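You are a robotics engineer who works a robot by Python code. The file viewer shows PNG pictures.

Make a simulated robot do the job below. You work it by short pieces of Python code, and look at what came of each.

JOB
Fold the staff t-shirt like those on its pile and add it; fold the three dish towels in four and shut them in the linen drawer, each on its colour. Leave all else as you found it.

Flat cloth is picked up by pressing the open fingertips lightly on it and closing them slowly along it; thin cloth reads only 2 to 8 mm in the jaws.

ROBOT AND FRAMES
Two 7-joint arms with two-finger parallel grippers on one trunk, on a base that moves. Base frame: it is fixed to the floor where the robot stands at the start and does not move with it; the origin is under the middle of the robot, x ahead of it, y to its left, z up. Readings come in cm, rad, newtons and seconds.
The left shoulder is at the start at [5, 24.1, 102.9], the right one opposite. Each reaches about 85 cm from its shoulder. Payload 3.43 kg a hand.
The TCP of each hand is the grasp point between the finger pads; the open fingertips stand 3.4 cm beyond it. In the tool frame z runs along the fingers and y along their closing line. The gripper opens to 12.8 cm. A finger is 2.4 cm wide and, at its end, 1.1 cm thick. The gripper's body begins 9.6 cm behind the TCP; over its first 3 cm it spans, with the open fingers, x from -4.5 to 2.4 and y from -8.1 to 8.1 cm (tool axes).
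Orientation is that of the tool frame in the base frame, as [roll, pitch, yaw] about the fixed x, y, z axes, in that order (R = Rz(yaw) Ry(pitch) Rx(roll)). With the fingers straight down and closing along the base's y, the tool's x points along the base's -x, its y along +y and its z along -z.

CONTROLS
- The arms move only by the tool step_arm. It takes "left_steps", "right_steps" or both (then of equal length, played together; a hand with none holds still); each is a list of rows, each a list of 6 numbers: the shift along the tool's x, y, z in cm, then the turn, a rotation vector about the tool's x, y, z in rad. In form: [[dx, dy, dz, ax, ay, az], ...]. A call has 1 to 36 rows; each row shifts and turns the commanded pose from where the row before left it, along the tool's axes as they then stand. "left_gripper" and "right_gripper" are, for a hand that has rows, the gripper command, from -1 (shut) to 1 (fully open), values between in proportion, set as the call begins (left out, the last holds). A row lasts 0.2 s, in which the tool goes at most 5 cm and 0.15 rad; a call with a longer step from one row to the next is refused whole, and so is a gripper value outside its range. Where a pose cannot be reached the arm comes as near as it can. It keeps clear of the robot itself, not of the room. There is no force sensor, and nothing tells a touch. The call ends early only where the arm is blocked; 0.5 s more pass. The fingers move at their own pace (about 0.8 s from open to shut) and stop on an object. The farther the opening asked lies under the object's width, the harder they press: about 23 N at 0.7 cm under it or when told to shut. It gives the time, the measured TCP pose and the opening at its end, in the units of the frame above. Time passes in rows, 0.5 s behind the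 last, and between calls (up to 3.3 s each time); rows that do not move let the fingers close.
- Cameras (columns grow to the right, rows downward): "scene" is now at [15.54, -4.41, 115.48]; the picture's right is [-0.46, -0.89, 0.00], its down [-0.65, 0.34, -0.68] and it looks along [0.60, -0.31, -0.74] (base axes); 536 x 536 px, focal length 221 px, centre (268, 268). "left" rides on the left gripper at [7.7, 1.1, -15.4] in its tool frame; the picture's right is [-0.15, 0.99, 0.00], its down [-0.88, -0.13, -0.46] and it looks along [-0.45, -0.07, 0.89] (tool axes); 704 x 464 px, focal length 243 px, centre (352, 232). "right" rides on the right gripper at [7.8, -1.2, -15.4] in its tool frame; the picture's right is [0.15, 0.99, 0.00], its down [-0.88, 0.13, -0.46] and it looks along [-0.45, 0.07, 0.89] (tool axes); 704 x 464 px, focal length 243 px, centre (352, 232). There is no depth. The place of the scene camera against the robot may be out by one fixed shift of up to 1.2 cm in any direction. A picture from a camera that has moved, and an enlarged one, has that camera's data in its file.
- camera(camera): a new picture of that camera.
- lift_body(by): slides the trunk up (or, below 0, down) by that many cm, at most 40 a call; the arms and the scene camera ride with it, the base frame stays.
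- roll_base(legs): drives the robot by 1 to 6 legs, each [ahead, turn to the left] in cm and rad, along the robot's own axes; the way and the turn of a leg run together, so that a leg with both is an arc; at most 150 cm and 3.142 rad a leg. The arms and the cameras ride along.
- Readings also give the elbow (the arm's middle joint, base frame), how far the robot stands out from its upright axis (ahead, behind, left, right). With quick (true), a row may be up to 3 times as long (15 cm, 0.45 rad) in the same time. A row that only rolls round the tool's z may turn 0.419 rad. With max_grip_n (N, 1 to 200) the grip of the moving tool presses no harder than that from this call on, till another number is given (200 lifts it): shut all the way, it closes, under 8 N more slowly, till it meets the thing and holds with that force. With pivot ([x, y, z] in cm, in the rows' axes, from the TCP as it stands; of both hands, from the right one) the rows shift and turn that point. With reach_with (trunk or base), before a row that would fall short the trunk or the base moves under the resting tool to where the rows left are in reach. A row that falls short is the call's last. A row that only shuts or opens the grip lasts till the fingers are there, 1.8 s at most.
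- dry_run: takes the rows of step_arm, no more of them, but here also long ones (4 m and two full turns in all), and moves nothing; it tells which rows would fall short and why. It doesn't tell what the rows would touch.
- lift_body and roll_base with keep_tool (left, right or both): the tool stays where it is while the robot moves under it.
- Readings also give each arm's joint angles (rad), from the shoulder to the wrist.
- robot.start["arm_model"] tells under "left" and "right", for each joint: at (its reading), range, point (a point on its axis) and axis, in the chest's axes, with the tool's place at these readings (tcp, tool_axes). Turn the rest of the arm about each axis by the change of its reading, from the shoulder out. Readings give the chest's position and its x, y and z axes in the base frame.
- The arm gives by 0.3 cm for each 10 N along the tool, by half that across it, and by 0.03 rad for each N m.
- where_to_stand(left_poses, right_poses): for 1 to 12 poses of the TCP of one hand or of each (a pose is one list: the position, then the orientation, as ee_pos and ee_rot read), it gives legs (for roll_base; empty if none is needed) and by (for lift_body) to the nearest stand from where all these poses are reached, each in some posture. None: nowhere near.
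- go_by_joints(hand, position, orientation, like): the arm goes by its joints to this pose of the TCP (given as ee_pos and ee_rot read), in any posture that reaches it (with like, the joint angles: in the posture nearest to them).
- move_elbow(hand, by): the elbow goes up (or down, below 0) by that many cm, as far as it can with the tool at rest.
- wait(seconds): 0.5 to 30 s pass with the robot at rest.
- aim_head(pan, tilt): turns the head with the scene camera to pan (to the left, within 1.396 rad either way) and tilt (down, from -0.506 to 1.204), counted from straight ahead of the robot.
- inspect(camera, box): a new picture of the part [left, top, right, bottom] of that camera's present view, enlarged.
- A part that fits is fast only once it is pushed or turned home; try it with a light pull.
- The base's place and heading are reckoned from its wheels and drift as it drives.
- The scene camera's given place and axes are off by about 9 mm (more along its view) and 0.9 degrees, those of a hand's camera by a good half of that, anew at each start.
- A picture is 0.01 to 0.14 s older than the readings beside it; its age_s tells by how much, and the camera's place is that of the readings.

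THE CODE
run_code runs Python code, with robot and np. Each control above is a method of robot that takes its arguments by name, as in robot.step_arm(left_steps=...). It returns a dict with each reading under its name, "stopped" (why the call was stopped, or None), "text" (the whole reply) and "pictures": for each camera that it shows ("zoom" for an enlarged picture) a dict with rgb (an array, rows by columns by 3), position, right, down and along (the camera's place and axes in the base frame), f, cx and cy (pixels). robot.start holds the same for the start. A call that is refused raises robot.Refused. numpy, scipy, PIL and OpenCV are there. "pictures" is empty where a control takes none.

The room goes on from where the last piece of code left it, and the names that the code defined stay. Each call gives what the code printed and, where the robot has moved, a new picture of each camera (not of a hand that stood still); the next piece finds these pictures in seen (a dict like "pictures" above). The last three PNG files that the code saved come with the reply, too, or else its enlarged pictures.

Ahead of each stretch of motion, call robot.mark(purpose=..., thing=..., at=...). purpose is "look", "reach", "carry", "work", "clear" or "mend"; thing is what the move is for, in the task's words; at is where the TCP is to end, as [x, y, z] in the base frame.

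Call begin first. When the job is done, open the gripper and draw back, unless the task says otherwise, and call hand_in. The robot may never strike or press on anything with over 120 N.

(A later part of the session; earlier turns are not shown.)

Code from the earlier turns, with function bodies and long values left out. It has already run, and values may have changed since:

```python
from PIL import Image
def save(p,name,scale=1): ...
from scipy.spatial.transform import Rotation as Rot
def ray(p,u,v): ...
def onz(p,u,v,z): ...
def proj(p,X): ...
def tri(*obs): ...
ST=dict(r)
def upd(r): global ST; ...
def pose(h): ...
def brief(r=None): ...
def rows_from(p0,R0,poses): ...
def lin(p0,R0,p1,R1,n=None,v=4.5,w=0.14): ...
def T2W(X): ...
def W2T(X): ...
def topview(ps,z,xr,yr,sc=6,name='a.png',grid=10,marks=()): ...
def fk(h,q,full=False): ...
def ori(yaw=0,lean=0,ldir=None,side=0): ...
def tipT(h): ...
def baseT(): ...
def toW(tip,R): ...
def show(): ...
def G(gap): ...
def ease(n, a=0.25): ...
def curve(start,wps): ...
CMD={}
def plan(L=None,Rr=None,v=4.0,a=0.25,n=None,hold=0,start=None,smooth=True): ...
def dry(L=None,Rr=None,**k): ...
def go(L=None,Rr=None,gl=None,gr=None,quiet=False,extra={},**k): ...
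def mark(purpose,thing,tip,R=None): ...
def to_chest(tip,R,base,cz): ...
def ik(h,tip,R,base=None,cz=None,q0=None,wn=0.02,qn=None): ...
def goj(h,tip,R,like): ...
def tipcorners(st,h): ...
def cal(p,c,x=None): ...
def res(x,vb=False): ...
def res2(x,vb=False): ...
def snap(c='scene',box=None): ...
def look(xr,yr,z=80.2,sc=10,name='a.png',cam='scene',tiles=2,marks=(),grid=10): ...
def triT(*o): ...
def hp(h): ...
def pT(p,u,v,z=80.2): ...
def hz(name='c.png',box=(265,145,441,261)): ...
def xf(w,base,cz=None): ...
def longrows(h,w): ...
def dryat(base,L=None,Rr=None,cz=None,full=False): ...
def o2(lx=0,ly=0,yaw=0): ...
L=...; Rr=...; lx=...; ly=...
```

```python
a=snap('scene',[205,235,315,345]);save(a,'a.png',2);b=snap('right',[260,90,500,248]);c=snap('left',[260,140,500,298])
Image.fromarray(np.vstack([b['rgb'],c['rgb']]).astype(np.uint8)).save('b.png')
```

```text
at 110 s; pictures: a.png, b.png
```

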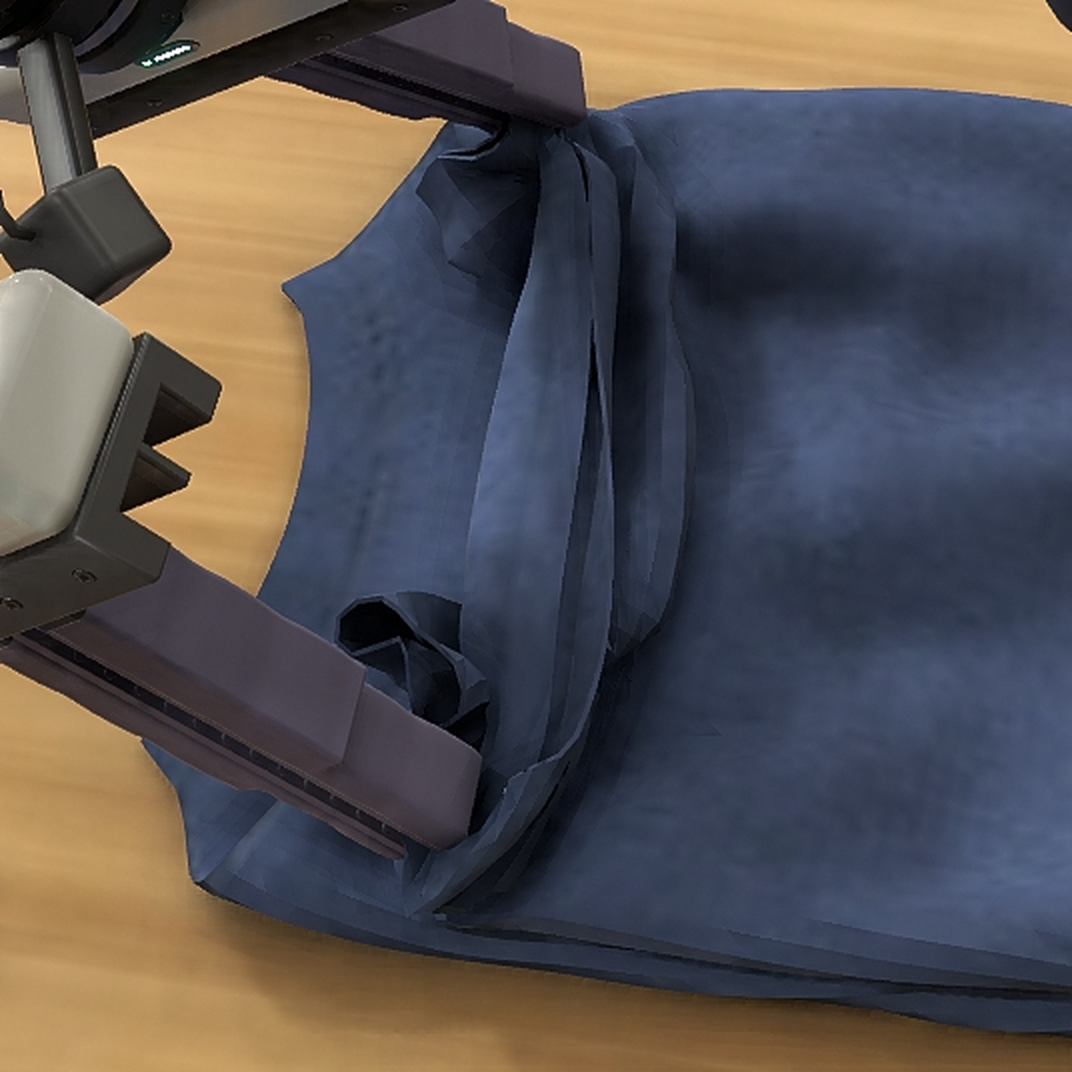

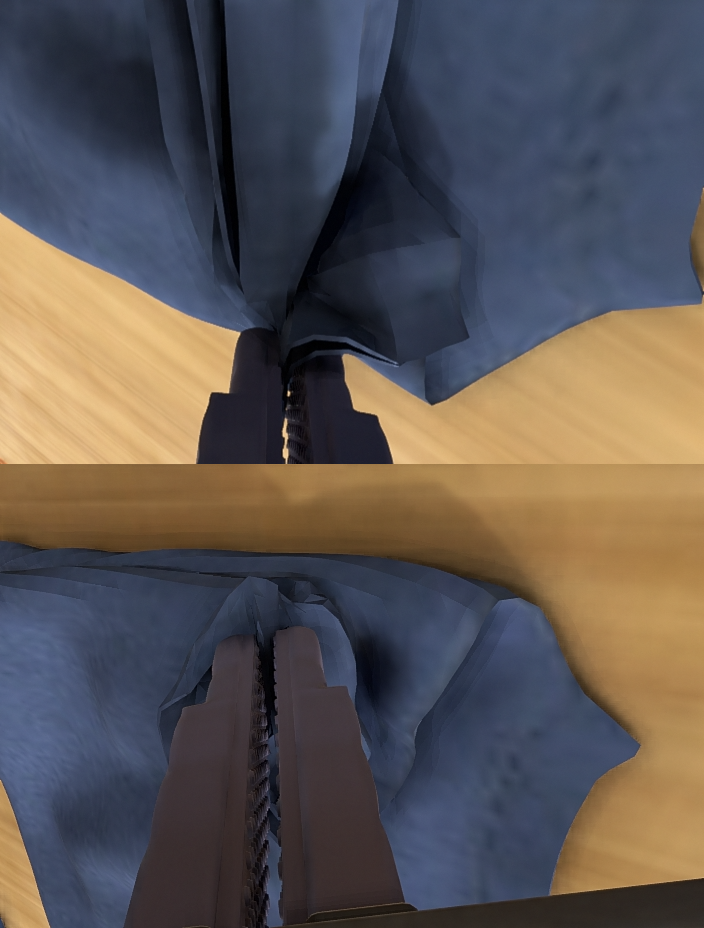

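```python
mark('work','staff t-shirt',[65.8,15.3,83.6])
go([([65.8,15.3,83.6],o2(0,-40))],[([89,17,83.6],o2(28,-30))],n=2,a=0,quiet=True)
mark('clear','staff t-shirt',[67.5,7,88])
upd(robot.step_arm(left_steps=[[0]*6]*2,right_steps=[[0]*6]*2,left_gripper=G(3),right_gripper=G(3)))
L=[([66,18,87],o2(0,-35)),([66.8,14,90],o2(0,-22)),([67.5,7.5,87.5],o2(0,-10))];Rr=[([87.3,19,87],o2(26,-24)),([87,14,90],o2(20,-16)),([87.5,8,87.5],o2(14,-10))]
if dry(L,Rr,v=3.5):
    go(L,Rr,v=3.5);_=look((50,115),(-30,50),z=81.5,sc=12)
    sA=snap('scene',[205,235,325,355]);save(sA,'b.png',2)
```

```text
6 rows: every row is in reach
 err left [-0.   -0.09  0.14] 0.5 deg
 err right [ 0.04  0.   -0.  ] 0.6 deg
t 118.2 stopped None baseT [32.23  1.35  0.46] chest z 120.88
  left tip [67.5   7.41 87.64] z [ 0.01 -0.17 -0.99] x [-1.    0.   -0.01] gap 3.04 elb [ 53.  38. 113.] q [ 1.31  0.05 -1.51  1.66  1.38 -1.48  1.13]
  right tip [87.54  8.   87.5 ] z [ 0.24 -0.16 -0.96] x [-0.97 -0.05 -0.24] gap 3.03 elb [ 78. -17. 118.] q [ 1.48  0.5  -1.68  1.57  1.24 -1.58  1.52]
at 118 s; pictures: scene, right, left, a.png, b.png
```

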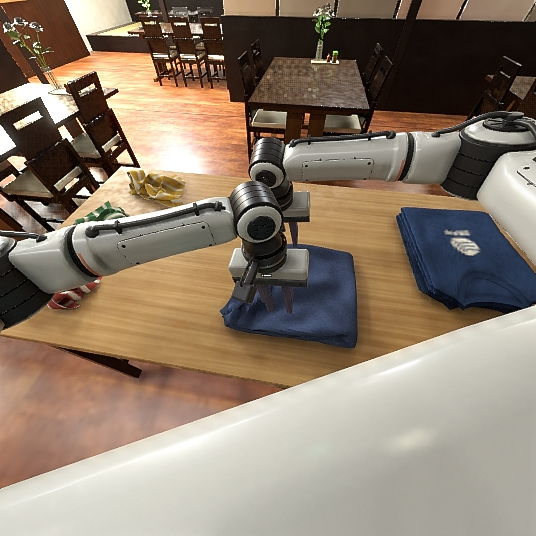

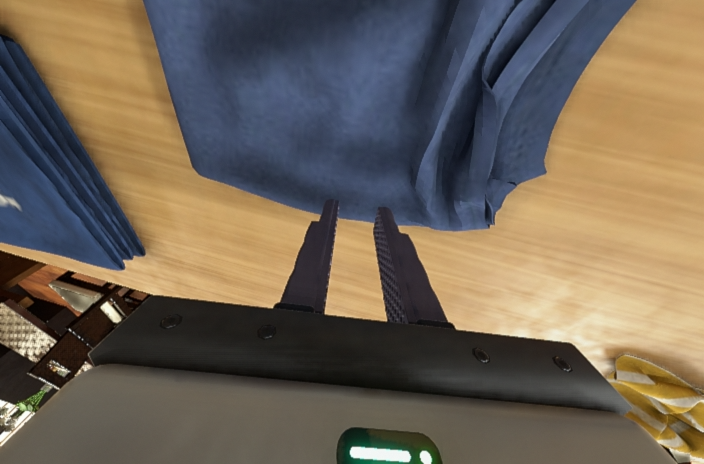

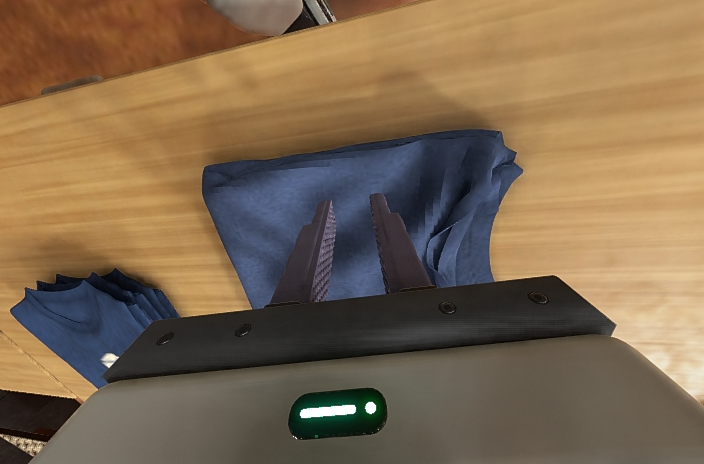

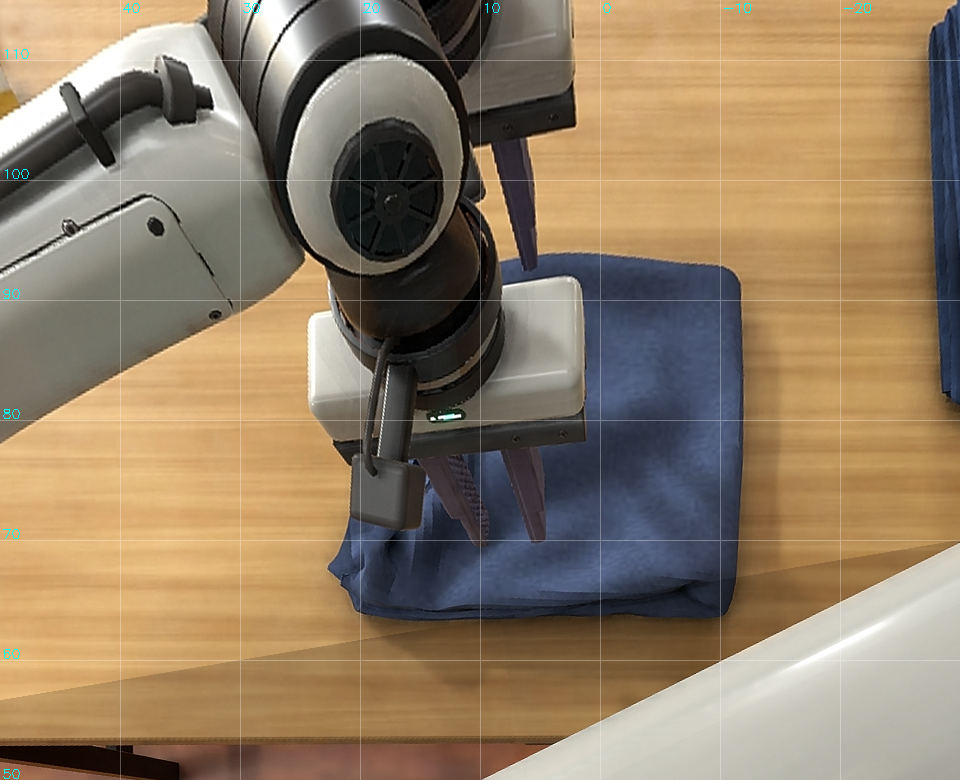

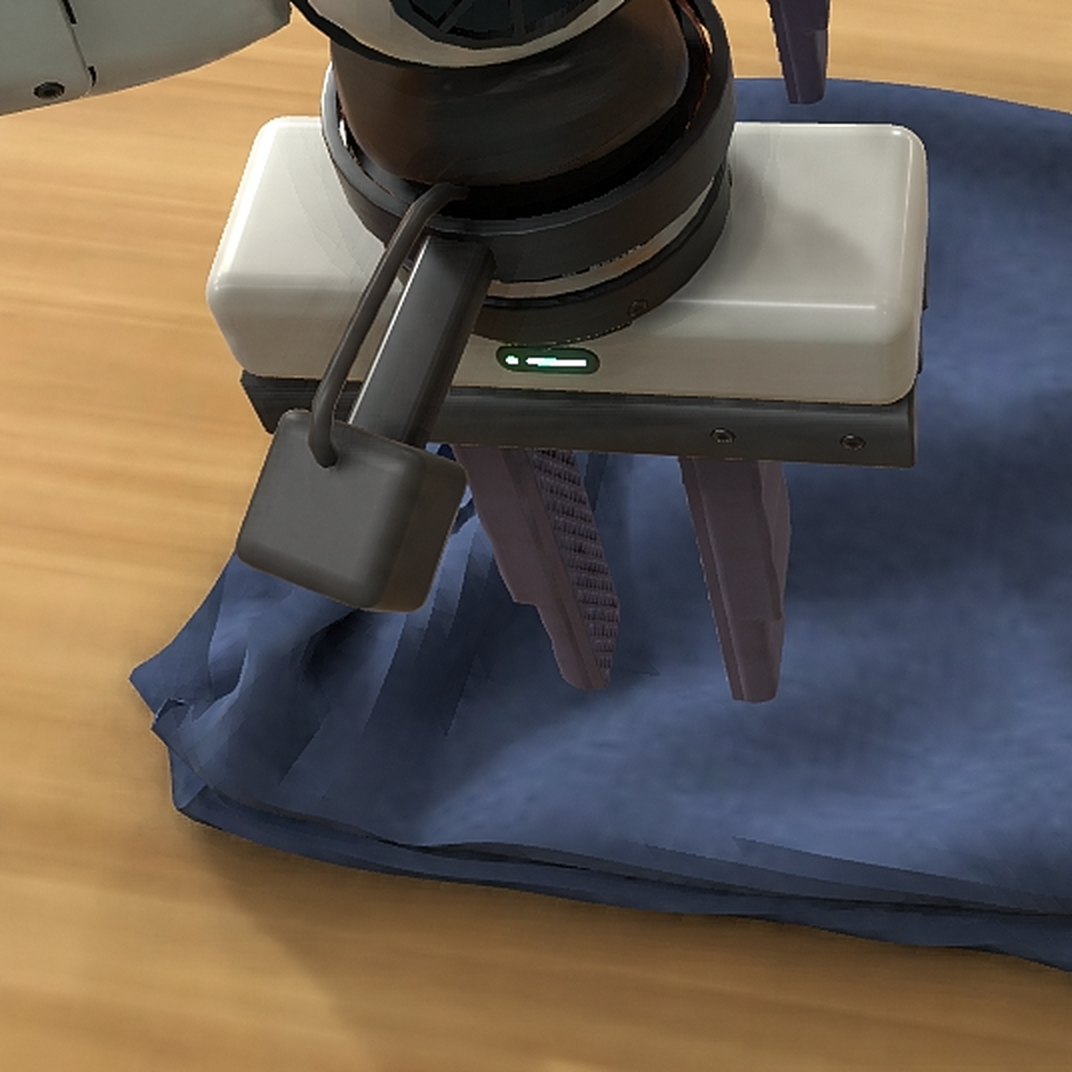

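```python
b=snap('right',[330,0,680,240]);c=snap('left',[350,110,600,290]);save(b,'a.png',1.5);save(c,'b.png',1.5)
Rf=snap('right');Lf=snap('left')
topview([Rf,b],81.5,(70,100),(-15,30),sc=20,name='c.png',grid=5);
```

```text
at 118 s; pictures: a.png, b.png, c.png
```

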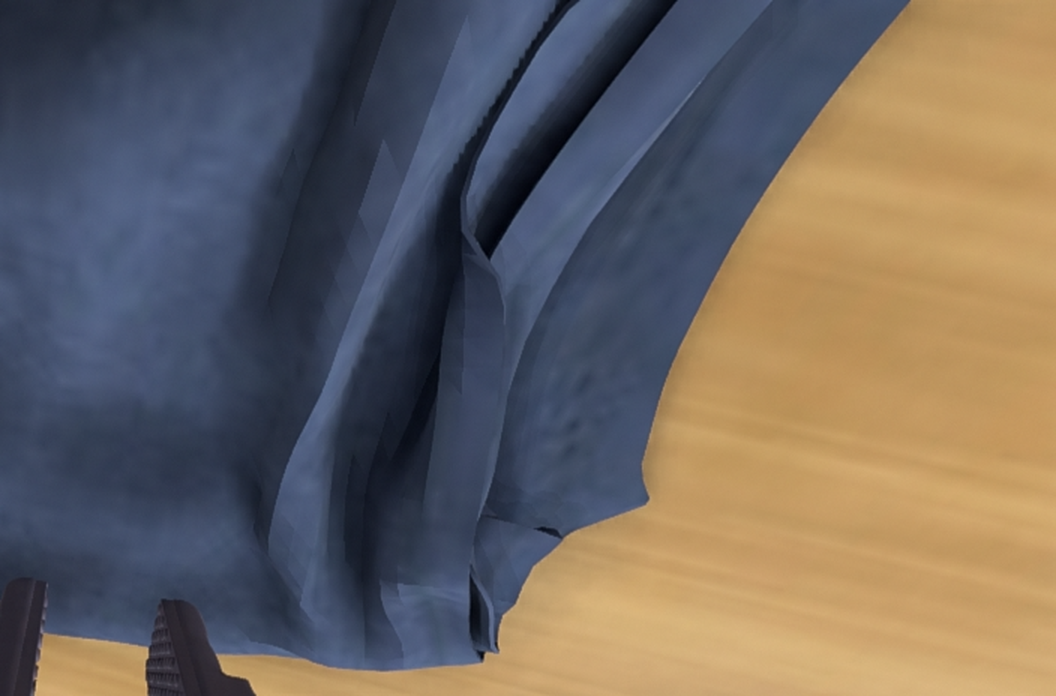

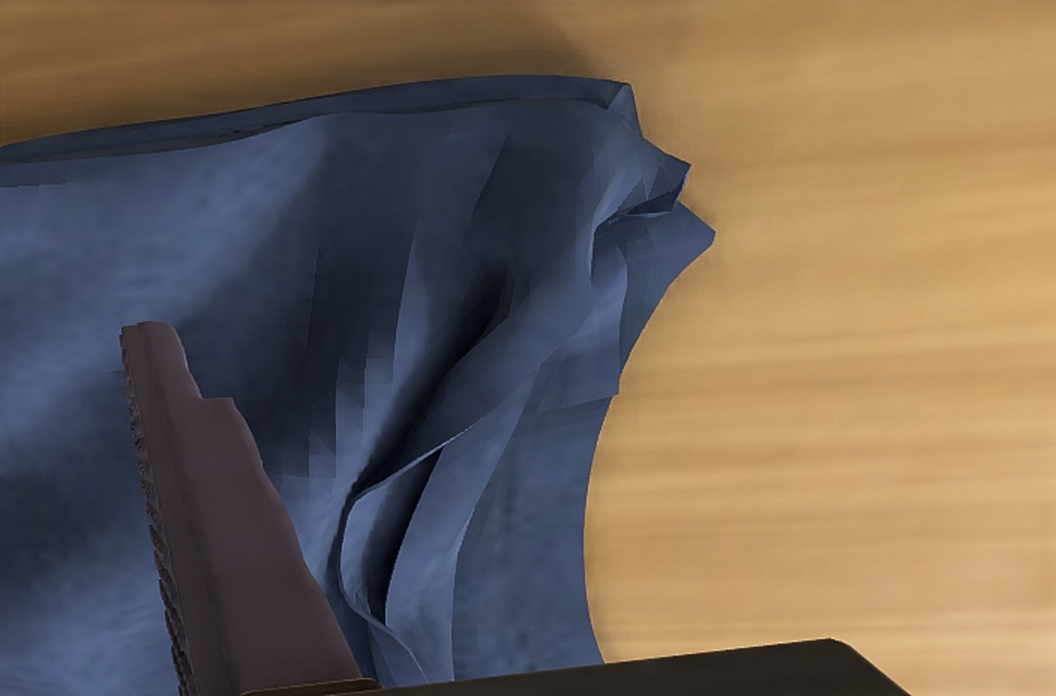

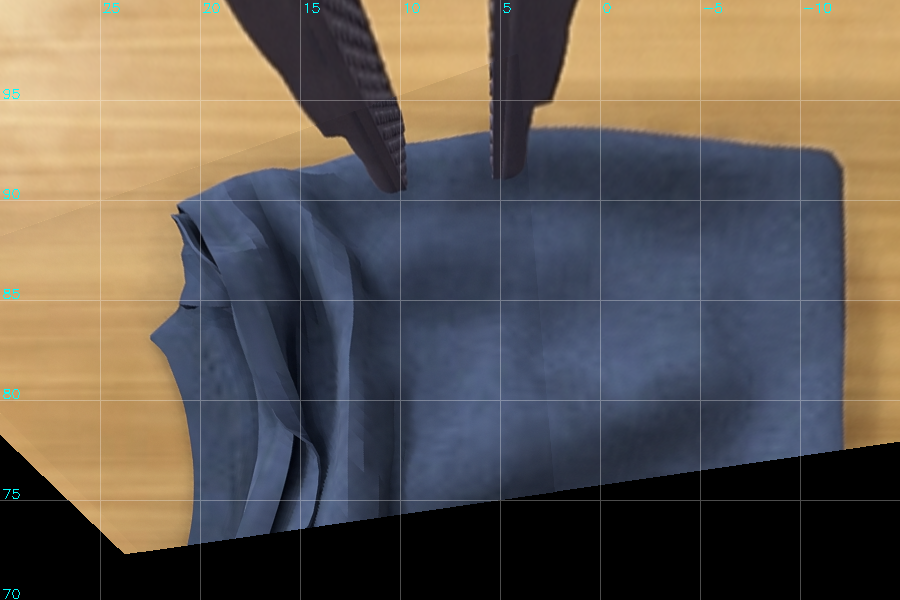

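```python
oN=o2(0,-8);oF=o2(15,-8)
L=[([66.3,16,87],o2(0,-9)),([65.7,19.8,85],oN)];Rr=[([88.5,15.5,87],o2(15,-9)),([89.2,19,85],oF)]
if dry(L+[([65.7,19.8,80.3],oN)],Rr+[([89.2,19,80.6],oF)]):
    mark('reach','staff t-shirt',[65.7,19.8,80.5])
    go(L,Rr,gl=5.7,gr=5.4,v=3);ra,la=hz(box=(250,135,470,280))
    for h,p in(('right',ra),('left',la)):
        t,R=tipT(h);g=ST[h+'_finger_gap']/2
        print(h,[proj(p,T2W(np.r_[(t+R.apply([x_,s*g,0]))[:2],z_])).round() for s,z_ in((1,80),(-1,81.5)) for x_ in(.7,-1.6)])
```

```text
6 rows: every row is in reach
 err left [-0.07  0.12 -0.19] 0.4 deg
 err right [ 0.05 -0.11  0.13] 0.4 deg
t 119.8 stopped None baseT [32.23  1.34  0.46] chest z 120.84
  left tip [65.63 19.92 84.81] z [-0.01 -0.14 -0.99] x [-1.  0.  0.] gap 5.73 elb [ 46.  47. 112.] q [ 1.28  0.39 -1.53  1.8   1.38 -1.45  0.94]
  right tip [89.25 18.89 85.13] z [ 0.26 -0.14 -0.96] x [-0.97 -0.03 -0.26] gap 5.41 elb [ 75.  -6. 116.] q [ 1.42  0.13 -1.65  1.07  1.2  -1.51  1.43]
right [array([461., 147.]), array([445., 209.]), array([274., 131.]), array([270., 196.])]
left [array([435., 134.]), array([441., 206.]), array([243., 168.]), array([257., 239.])]
at 120 s; pictures: scene, right, left, c.png
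```

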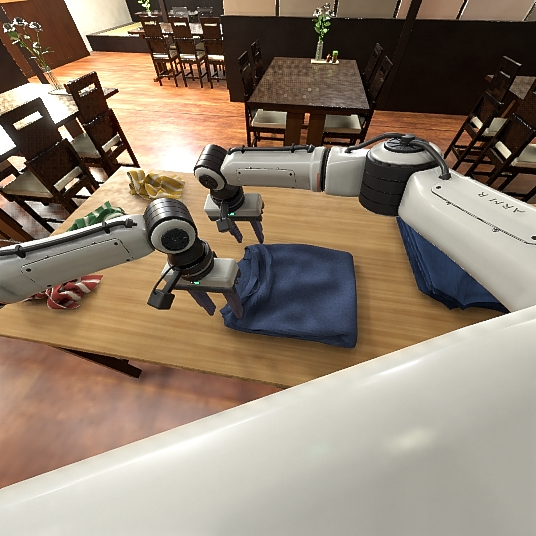

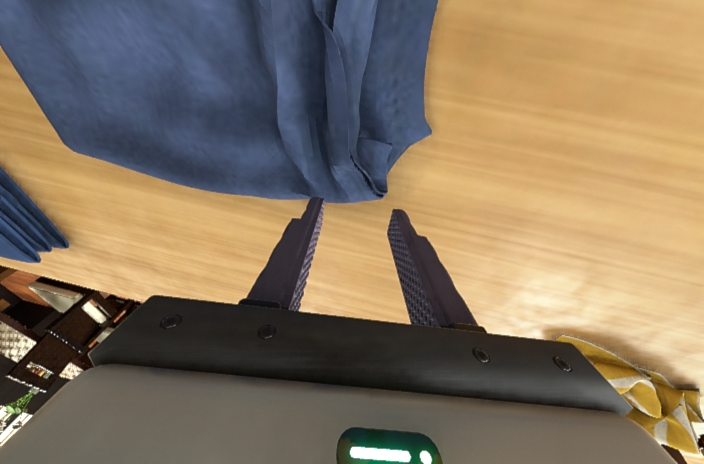

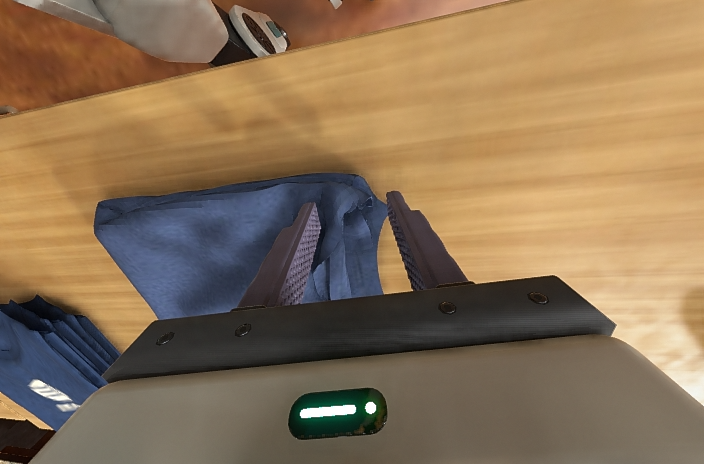

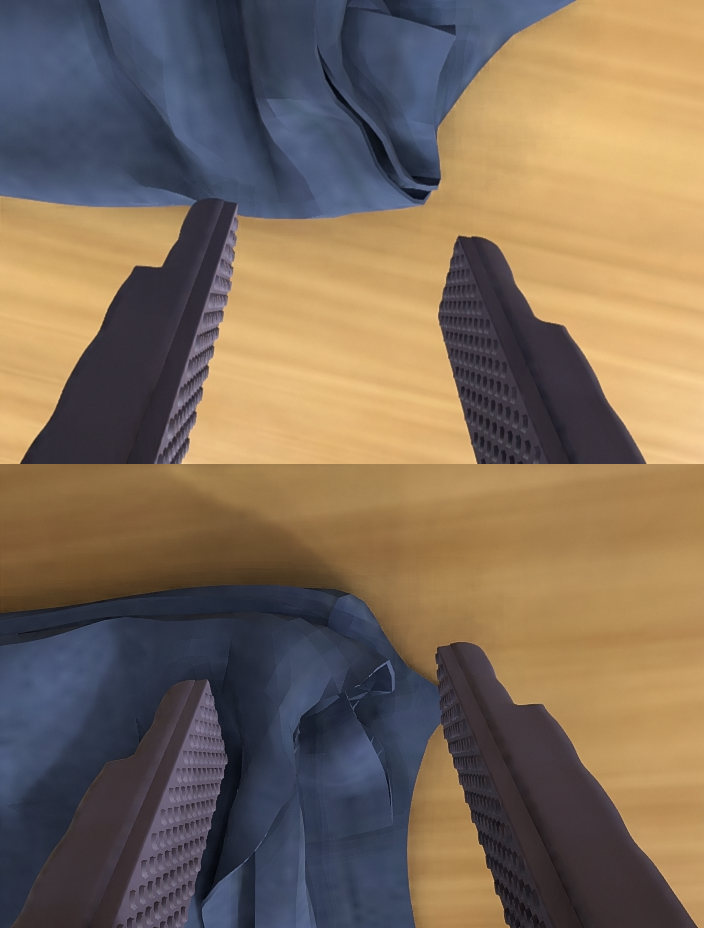

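```python
mark('reach','staff t-shirt',[66.1,19.95,80.3])
go([([66.1,19.95,82.5],oN),([66.1,19.95,80.3],oN)],[([88.8,18.9,82.7],oF),([88.8,18.9,80.55],oF)],v=1.8)
_=hz('b.png',box=(250,135,470,280))
zl,zr=tipT('left')[0][2],tipT('right')[0][2]
mark('work','staff t-shirt',[66.1,17.6,80.7])
go([([66.1,17.6,min(zl-0.15,80.9)],oN)],[([88.8,16.7,min(zr-0.15,81.2)],oF)],n=4,a=0,hold=3,gl=0,gr=0,start=CMD)
_=hz(box=(250,135,470,280))
```

```text
err left [0.24 0.01 0.21] 0.3 deg
 err right [ 0.09 -0.04  0.22] 0.5 deg
t 120.8 stopped None baseT [32.23  1.34  0.46] chest z 120.8
  left tip [66.34 19.96 80.51] z [ 0.   -0.14 -0.99] x [-1.  0. -0.] gap 5.73 elb [ 47.  46. 111.] q [ 1.21  0.37 -1.58  1.72  1.3  -1.38  0.9 ]
  right tip [88.89 18.86 80.77] z [ 0.26 -0.13 -0.96] x [-0.96 -0.03 -0.26] gap 5.42 elb [ 75.  -6. 113.] q [ 1.35  0.11 -1.7   1.02  1.17 -1.43  1.44]
 err left [ 0.14 -0.09  0.41] 0.8 deg
 err right [-0.03  0.29  0.25] 0.6 deg
t 122.8 stopped None baseT [32.23  1.34  0.46] chest z 120.77
  left tip [66.24 17.51 80.77] z [ 0.01 -0.14 -0.99] x [-1.    0.   -0.01] gap 0.7 elb [ 47.  45. 110.] q [ 1.2   0.32 -1.58  1.73  1.28 -1.38  0.95]
  right tip [88.77 16.99 80.87] z [ 0.27 -0.13 -0.96] x [-0.96 -0.04 -0.26] gap 0.61 elb [ 76.  -8. 114.] q [ 1.35  0.19 -1.7   1.14  1.16 -1.44  1.47]
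at 123 s; pictures: scene, right, left, b.png, c.png
```

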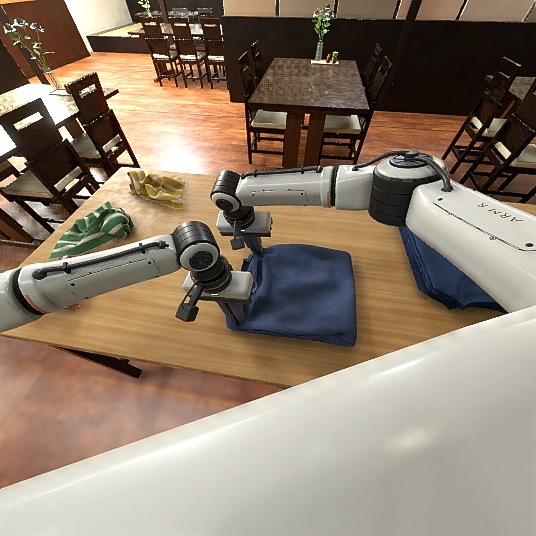

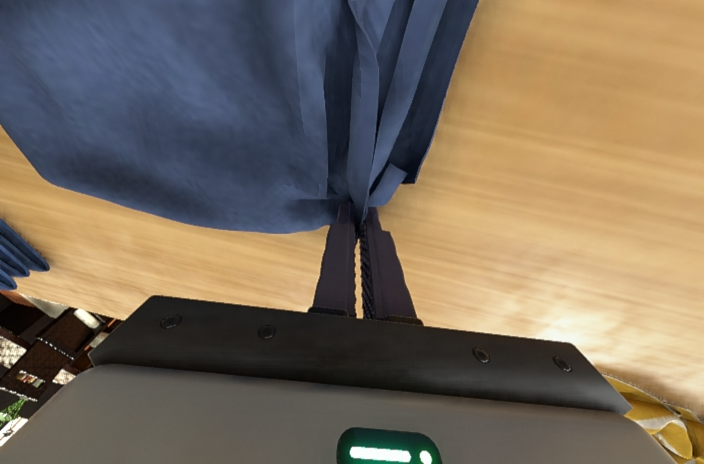

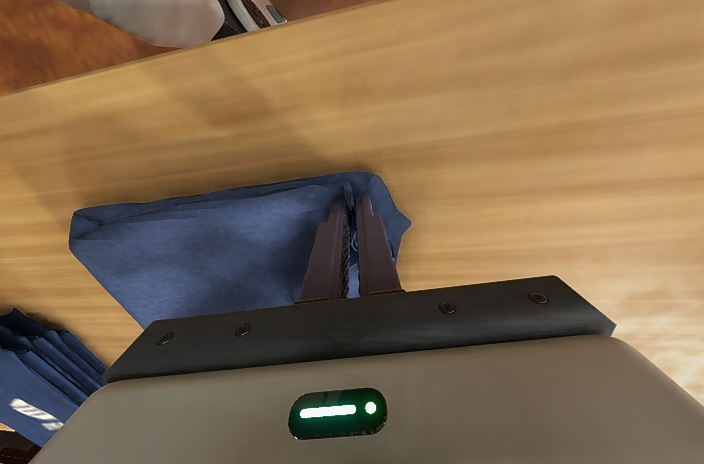

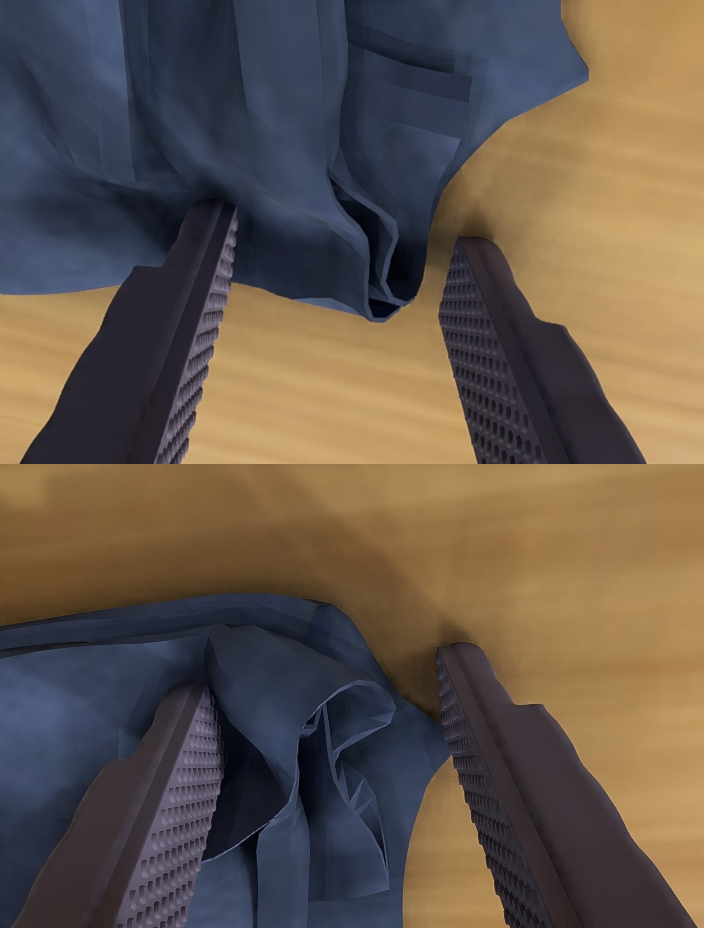

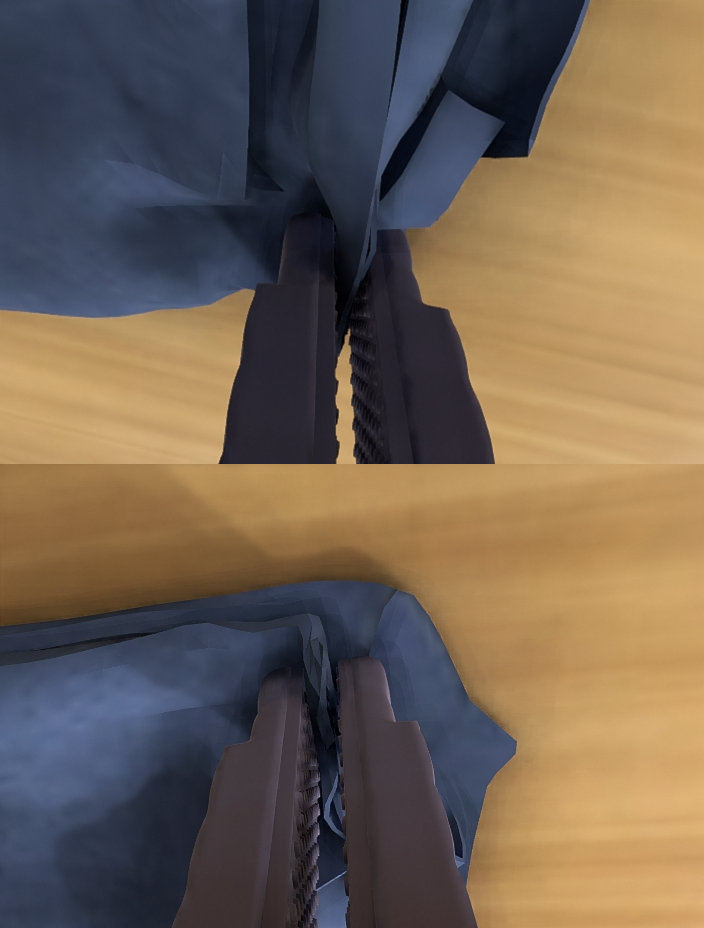

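```python
la=_[1]
print([pT(la,u,v,z) for u,v,z in[(400,126,80.6),(418,133,80.2),(445,185,80.2),(470,236,80.2),(517,278,80.2),(320,116,80.7),(200,133,80.8),(200,163,81.6)]])
```

```text
[array([63.99, 19.64, 80.6 ]), array([64.32, 20.02, 80.2 ]), array([65.72, 20.57, 80.2 ]), array([67.17, 21.1 , 80.2 ]), array([68.48, 22.25, 80.2 ]), array([63.51, 17.76, 80.7 ]), array([63.57, 14.74, 80.8 ]), array([64.09, 14.85, 81.6 ])]
at 123 s; pictures: none, as the robot has not moved
```

```python
mark('mend','staff t-shirt',[65.0,18.7,80.3])
cr=CMD['right']
go([([66.0,18.0,82.0],o2(0,-9)),([65.1,18.9,82.3],o2(0,-10))],None,n=3,a=0,gl=5.4,start=CMD,quiet=True)
go([([65.0,18.75,80.25],o2(0,-10))],None,n=2,a=0)
_=hz('b.png',box=(250,135,470,280))
go([([65.0,17.6,80.25],o2(0,-16)),([65.0,16.5,80.4],o2(0,-21))],None,n=3,a=0,hold=3,gl=0,start=CMD)
_=hz(box=(250,135,470,280))
```

```text
err left [ 0.07 -0.06  0.36] 0.1 deg
t 125.3 stopped None baseT [32.23  1.34  0.46] chest z 120.7
  left tip [65.07 18.69 80.61] z [-0.   -0.17 -0.99] x [-1. -0.  0.] gap 5.4 elb [ 46.  47. 110.] q [ 1.2   0.39 -1.58  1.77  1.31 -1.36  0.93]
  right tip [88.76 16.99 80.88] z [ 0.27 -0.13 -0.96] x [-0.96 -0.04 -0.26] gap 0.61 elb [ 76.  -8. 114.] q [ 1.36  0.19 -1.7   1.14  1.16 -1.44  1.47]
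 err left [-0.01 -0.18  0.39] 0.3 deg
t 127.8 stopped None baseT [32.23  1.34  0.46] chest z 120.67
  left tip [64.99 16.32 80.79] z [ 0.   -0.36 -0.93] x [-1.  0. -0.] gap 0.81 elb [ 44.  48. 108.] q [ 1.12  0.45 -1.51  1.76  1.4  -1.24  0.8 ]
  right tip [88.78 16.99 80.87] z [ 0.26 -0.13 -0.96] x [-0.96 -0.04 -0.26] gap 0.61 elb [ 76.  -8. 114.] q [ 1.36  0.19 -1.7   1.14  1.16 -1.44  1.46]
at 128 s; pictures: scene, left, b.png, c.png
```

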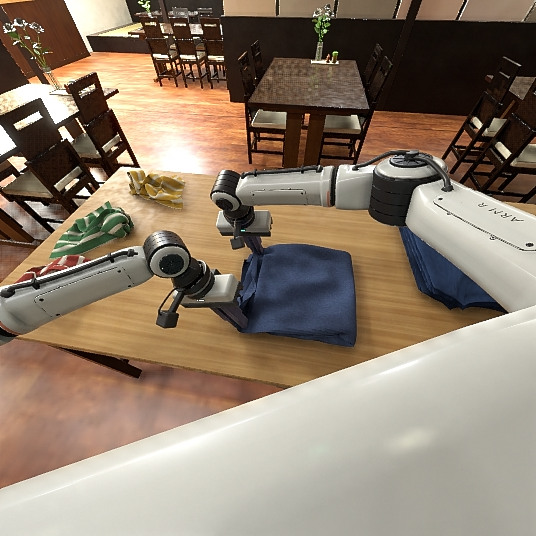

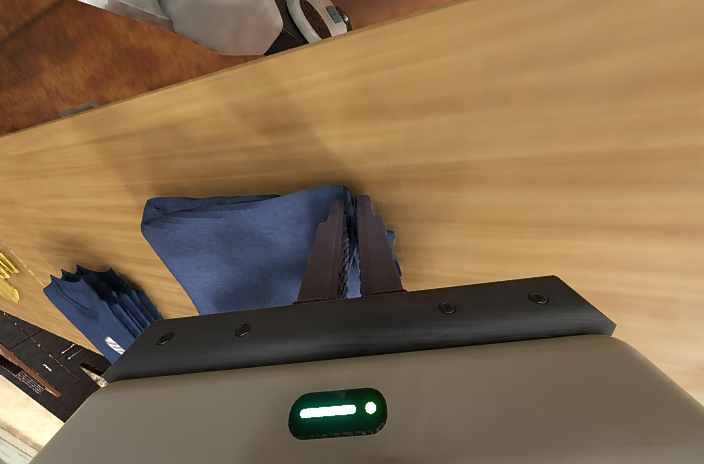

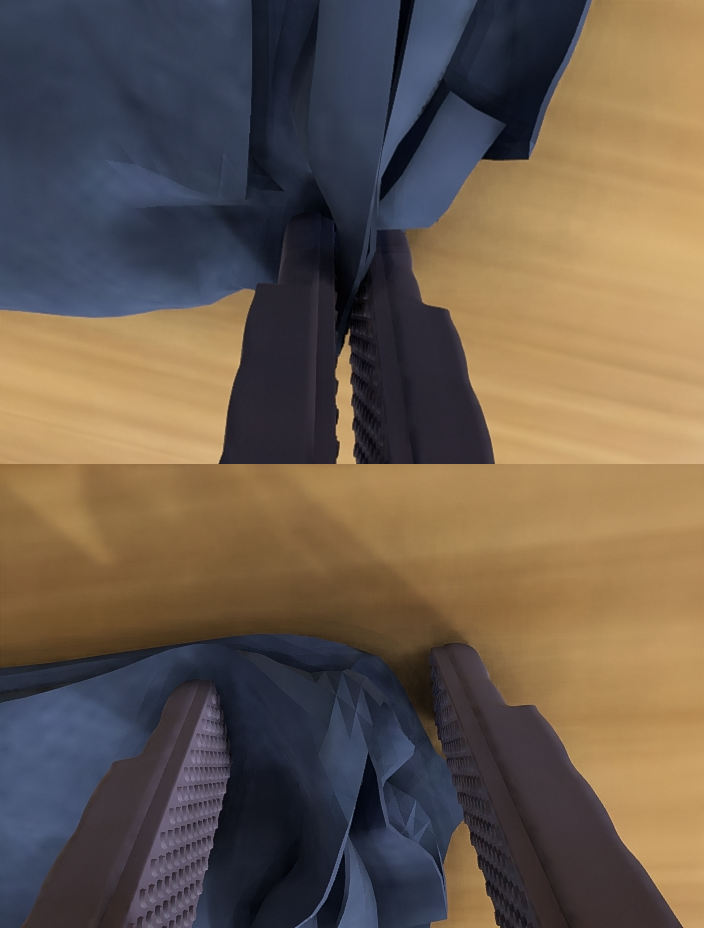

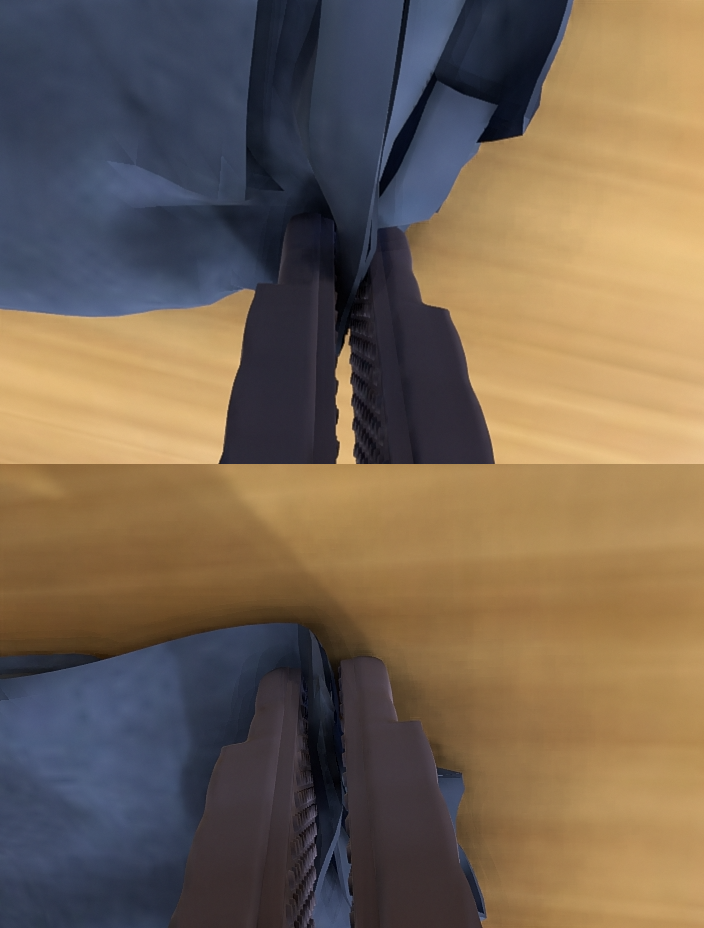

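```python
def rf(x,y,z,b=None):
    b=baseT() if b is None else b
    return np.array([b[0]+x*np.cos(b[2])-y*np.sin(b[2]),b[1]+x*np.sin(b[2])+y*np.cos(b[2]),z])
def orf(lean,yaw,b=None):
    b=baseT() if b is None else b
    return Rot.from_euler('z',b[2])*o2(lean,0,yaw)
def pair(c,ang,w):
    d=np.array([np.cos(np.radians(ang)),np.sin(np.radians(ang)),0])*w/2
    return np.array(c,float)-d,np.array(c,float)+d
W=23.6;hd=np.degrees(baseT()[2])
cF=rf(52,0,122)
l1,r1=pair([76.9,15.5,88],1.5,W);l2,r2=pair([77,16,101],-8,W);l3,r3=pair([77.5,20,113],-35,W);l4,r4=pair(cF,hd-90,W)
L=[(l1,o2(0,-18)),(l2,o2(4,-8,-9)),(l3,ori(-35,16,45)),(l4,orf(38,-90))]
Rr=[(r1,o2(13,-9)),(r2,o2(11,-3,-9)),(r3,ori(-35,20,35)),(r4,orf(38,-90))]
if dry(L,Rr,start=CMD,v=3):
    mark('carry','staff t-shirt',l4,L[-1][1])
    go(L,Rr,start=CMD,v=3)
    upd(robot.aim_head(pan=0,tilt=0.75))
```

```text
23 rows: every row is in reach
 err left [ 0.09  0.03 -0.03] 0.3 deg
 err right [-0.12  0.04 -0.16] 0.5 deg
t 133.5 stopped None baseT [32.23  1.34  0.46] chest z 120.88
  left tip [ 73.78  34.91 121.97] z [ 0.55  0.27 -0.79] x [-0.44  0.9   0.  ] gap 0.69 elb [ 40.  49. 135.] q [ 2.1   0.57 -1.45  1.84  1.48 -1.65 -0.31]
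  right tip [ 83.98  13.73 121.84] z [ 0.55  0.27 -0.79] x [-0.45  0.89  0.  ] gap 0.58 elb [ 76. -20. 131.] q [ 1.93  0.57 -1.24  1.86  1.37 -1.8   2.8 ]
at 135 s; pictures: scene, right, left
```

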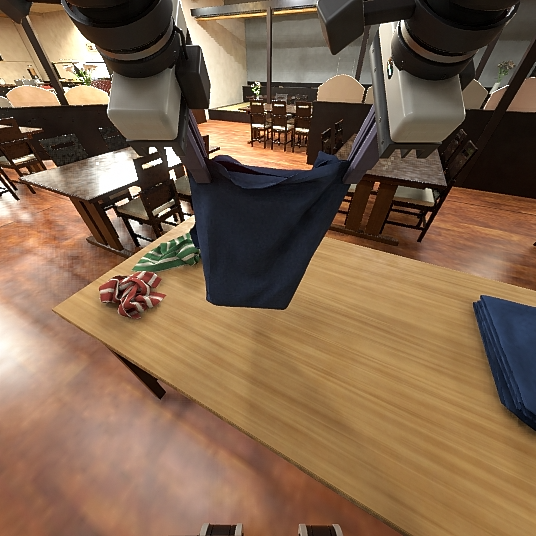

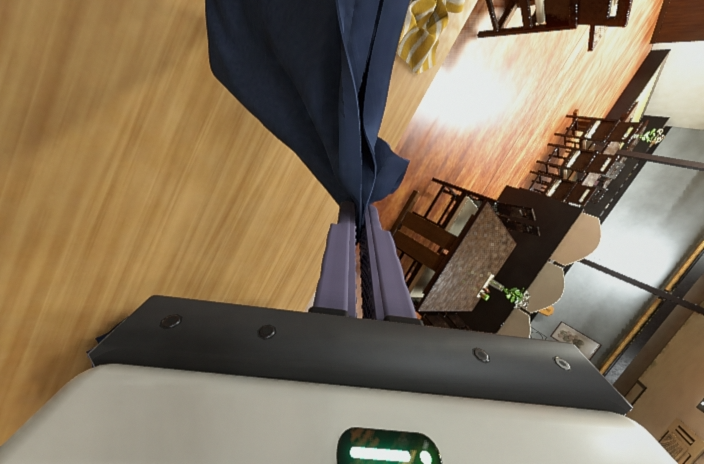

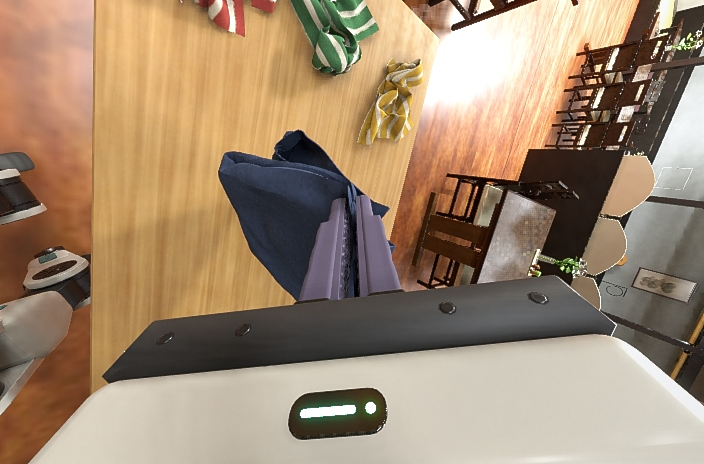

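```python
a=snap('scene',[175,135,365,325]);b=snap('left',[200,110,430,262]);c=snap('right',[180,0,500,232]);save(a,'a.png',2);save(b,'b.png',1.5);save(c,'c.png',1.5)
```

```text
at 135 s; pictures: a.png, b.png, c.png
```

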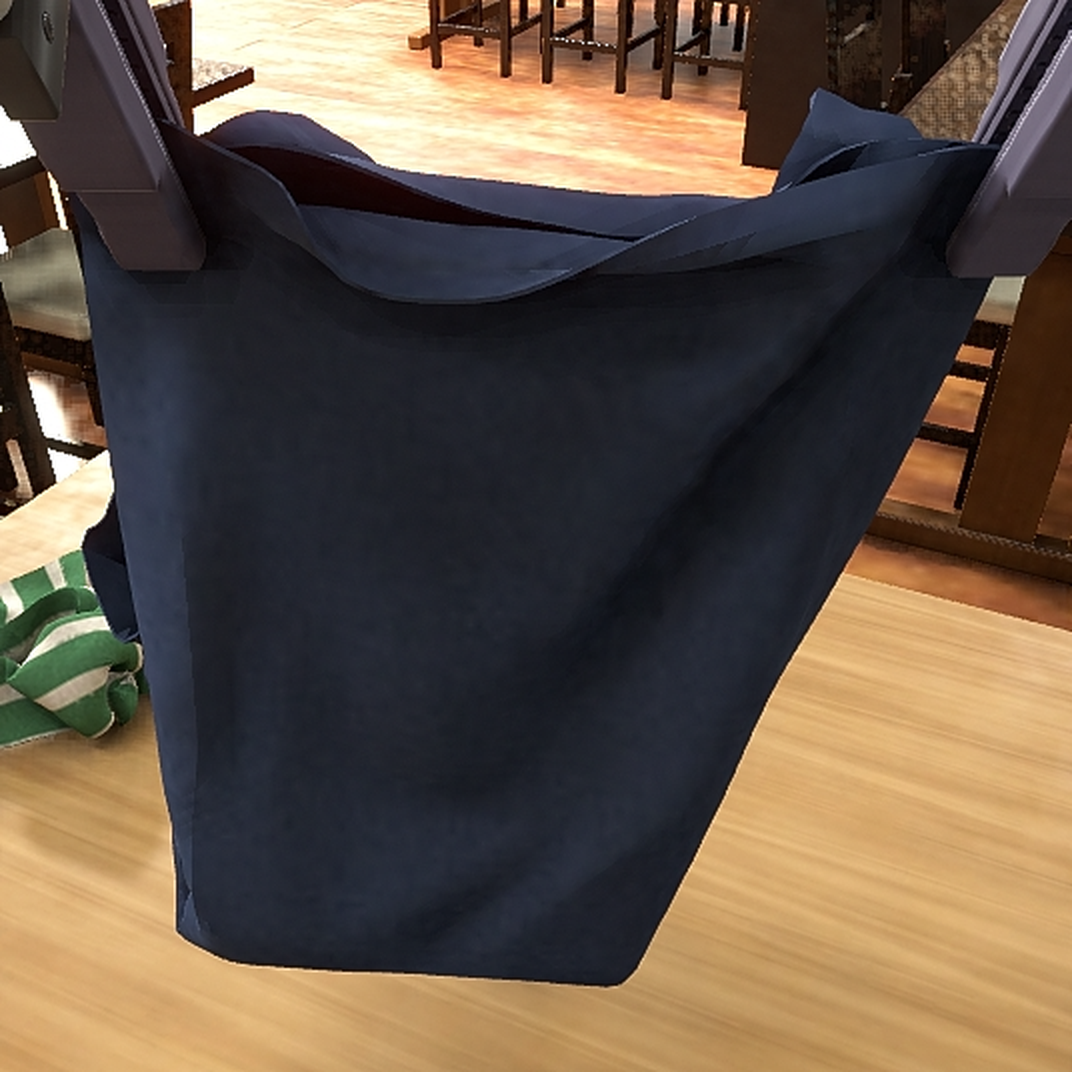

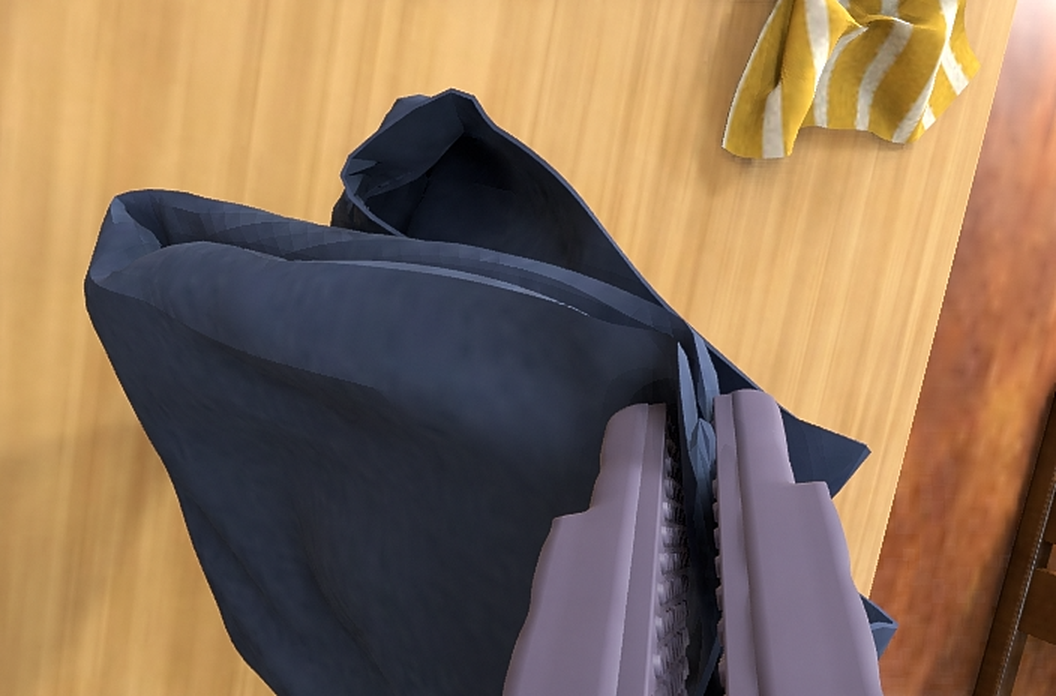

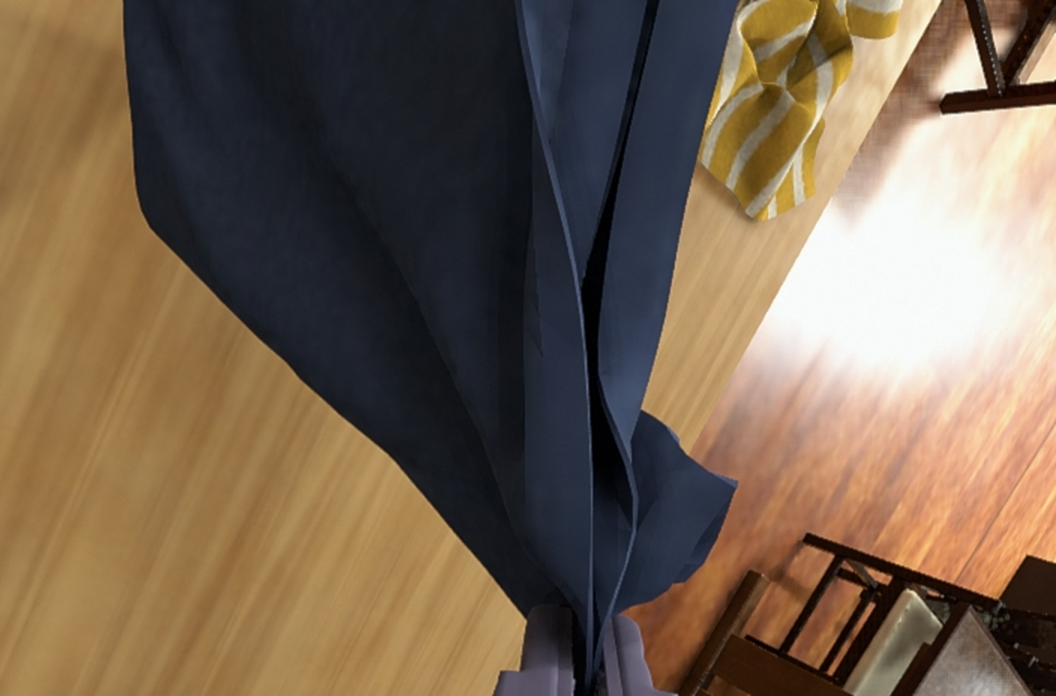

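```python
def inR(X):
    b0=baseT();d=np.asarray(X)-[b0[0],b0[1],0];return Rot.from_euler('z',-b0[2]).apply(d)
def tr(*o):
    X,e=triT(*o);return inR(X).round(1),e
print('tips',inR(tipT('left')[0]),inR(tipT('right')[0]))
print('bottom L',tr((a,89,465),(b,115/1.5,198/1.5)))
print('bottom R',tr((a,315,490),(c,145/1.5,220/1.5)))
print('droop',tr((a,42,272),(b,455/1.5,92/1.5)),tr((a,62,318),(b,400/1.5,98/1.5)),tr((a,56,248),(b,470/1.5,97/1.5)))
print('tip R',tr((a,410,45),(c,738/1.5,482/1.5)),tr((a,410,45),(b,895/1.5,625/1.5)))
for d in (15,20,25,30,35,40):
    o,v=ray(b,868/1.5,450/1.5);X=o+v*d;print(d,inR(W2T(X)),proj(a,X)*2,proj(c,X)*1.5)
Rf=snap('right');save(Rf,'a.png',1.5)
```

```text
tips [ 52.1   11.82 121.97] [ 51.92 -11.72 121.83]
bottom L (array([49.3, 15.8, 94.1]), [0.0, 0.0])
bottom R (array([47.7, -3.1, 92.9]), [0.09, 0.09])
droop (array([ 55.1,  17.7, 109.3]), [0.01, 0.01]) (array([ 55.8,  17.5, 104.5]), [0.09, 0.09]) (array([ 55.2,  16.9, 110.9]), [0.73, 0.73])
tip R (array([ 52.2,  -6.6, 125.4]), [0.01, 0.01]) (array([ 63.5,  -4.5, 118.8]), [5.83, 5.83])
15 [ 50.99  13.26 127.37] [42.78 18.06] [ 1703.23 -2736.64]
20 [ 54.19  11.36 124.03] [172.23 124.06] [1117.91 -948.73]
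25 [ 57.39   9.47 120.69] [272.09 205.83] [ 937.09 -396.39]
30 [ 60.6    7.57 117.36] [351.47 270.84] [ 849.14 -127.73]
35 [ 63.8    5.68 114.02] [416.08 323.75] [797.13  31.14]
40 [ 67.01   3.78 110.68] [469.7  367.65] [762.77 136.1 ]
at 135 s; pictures: a.png
```

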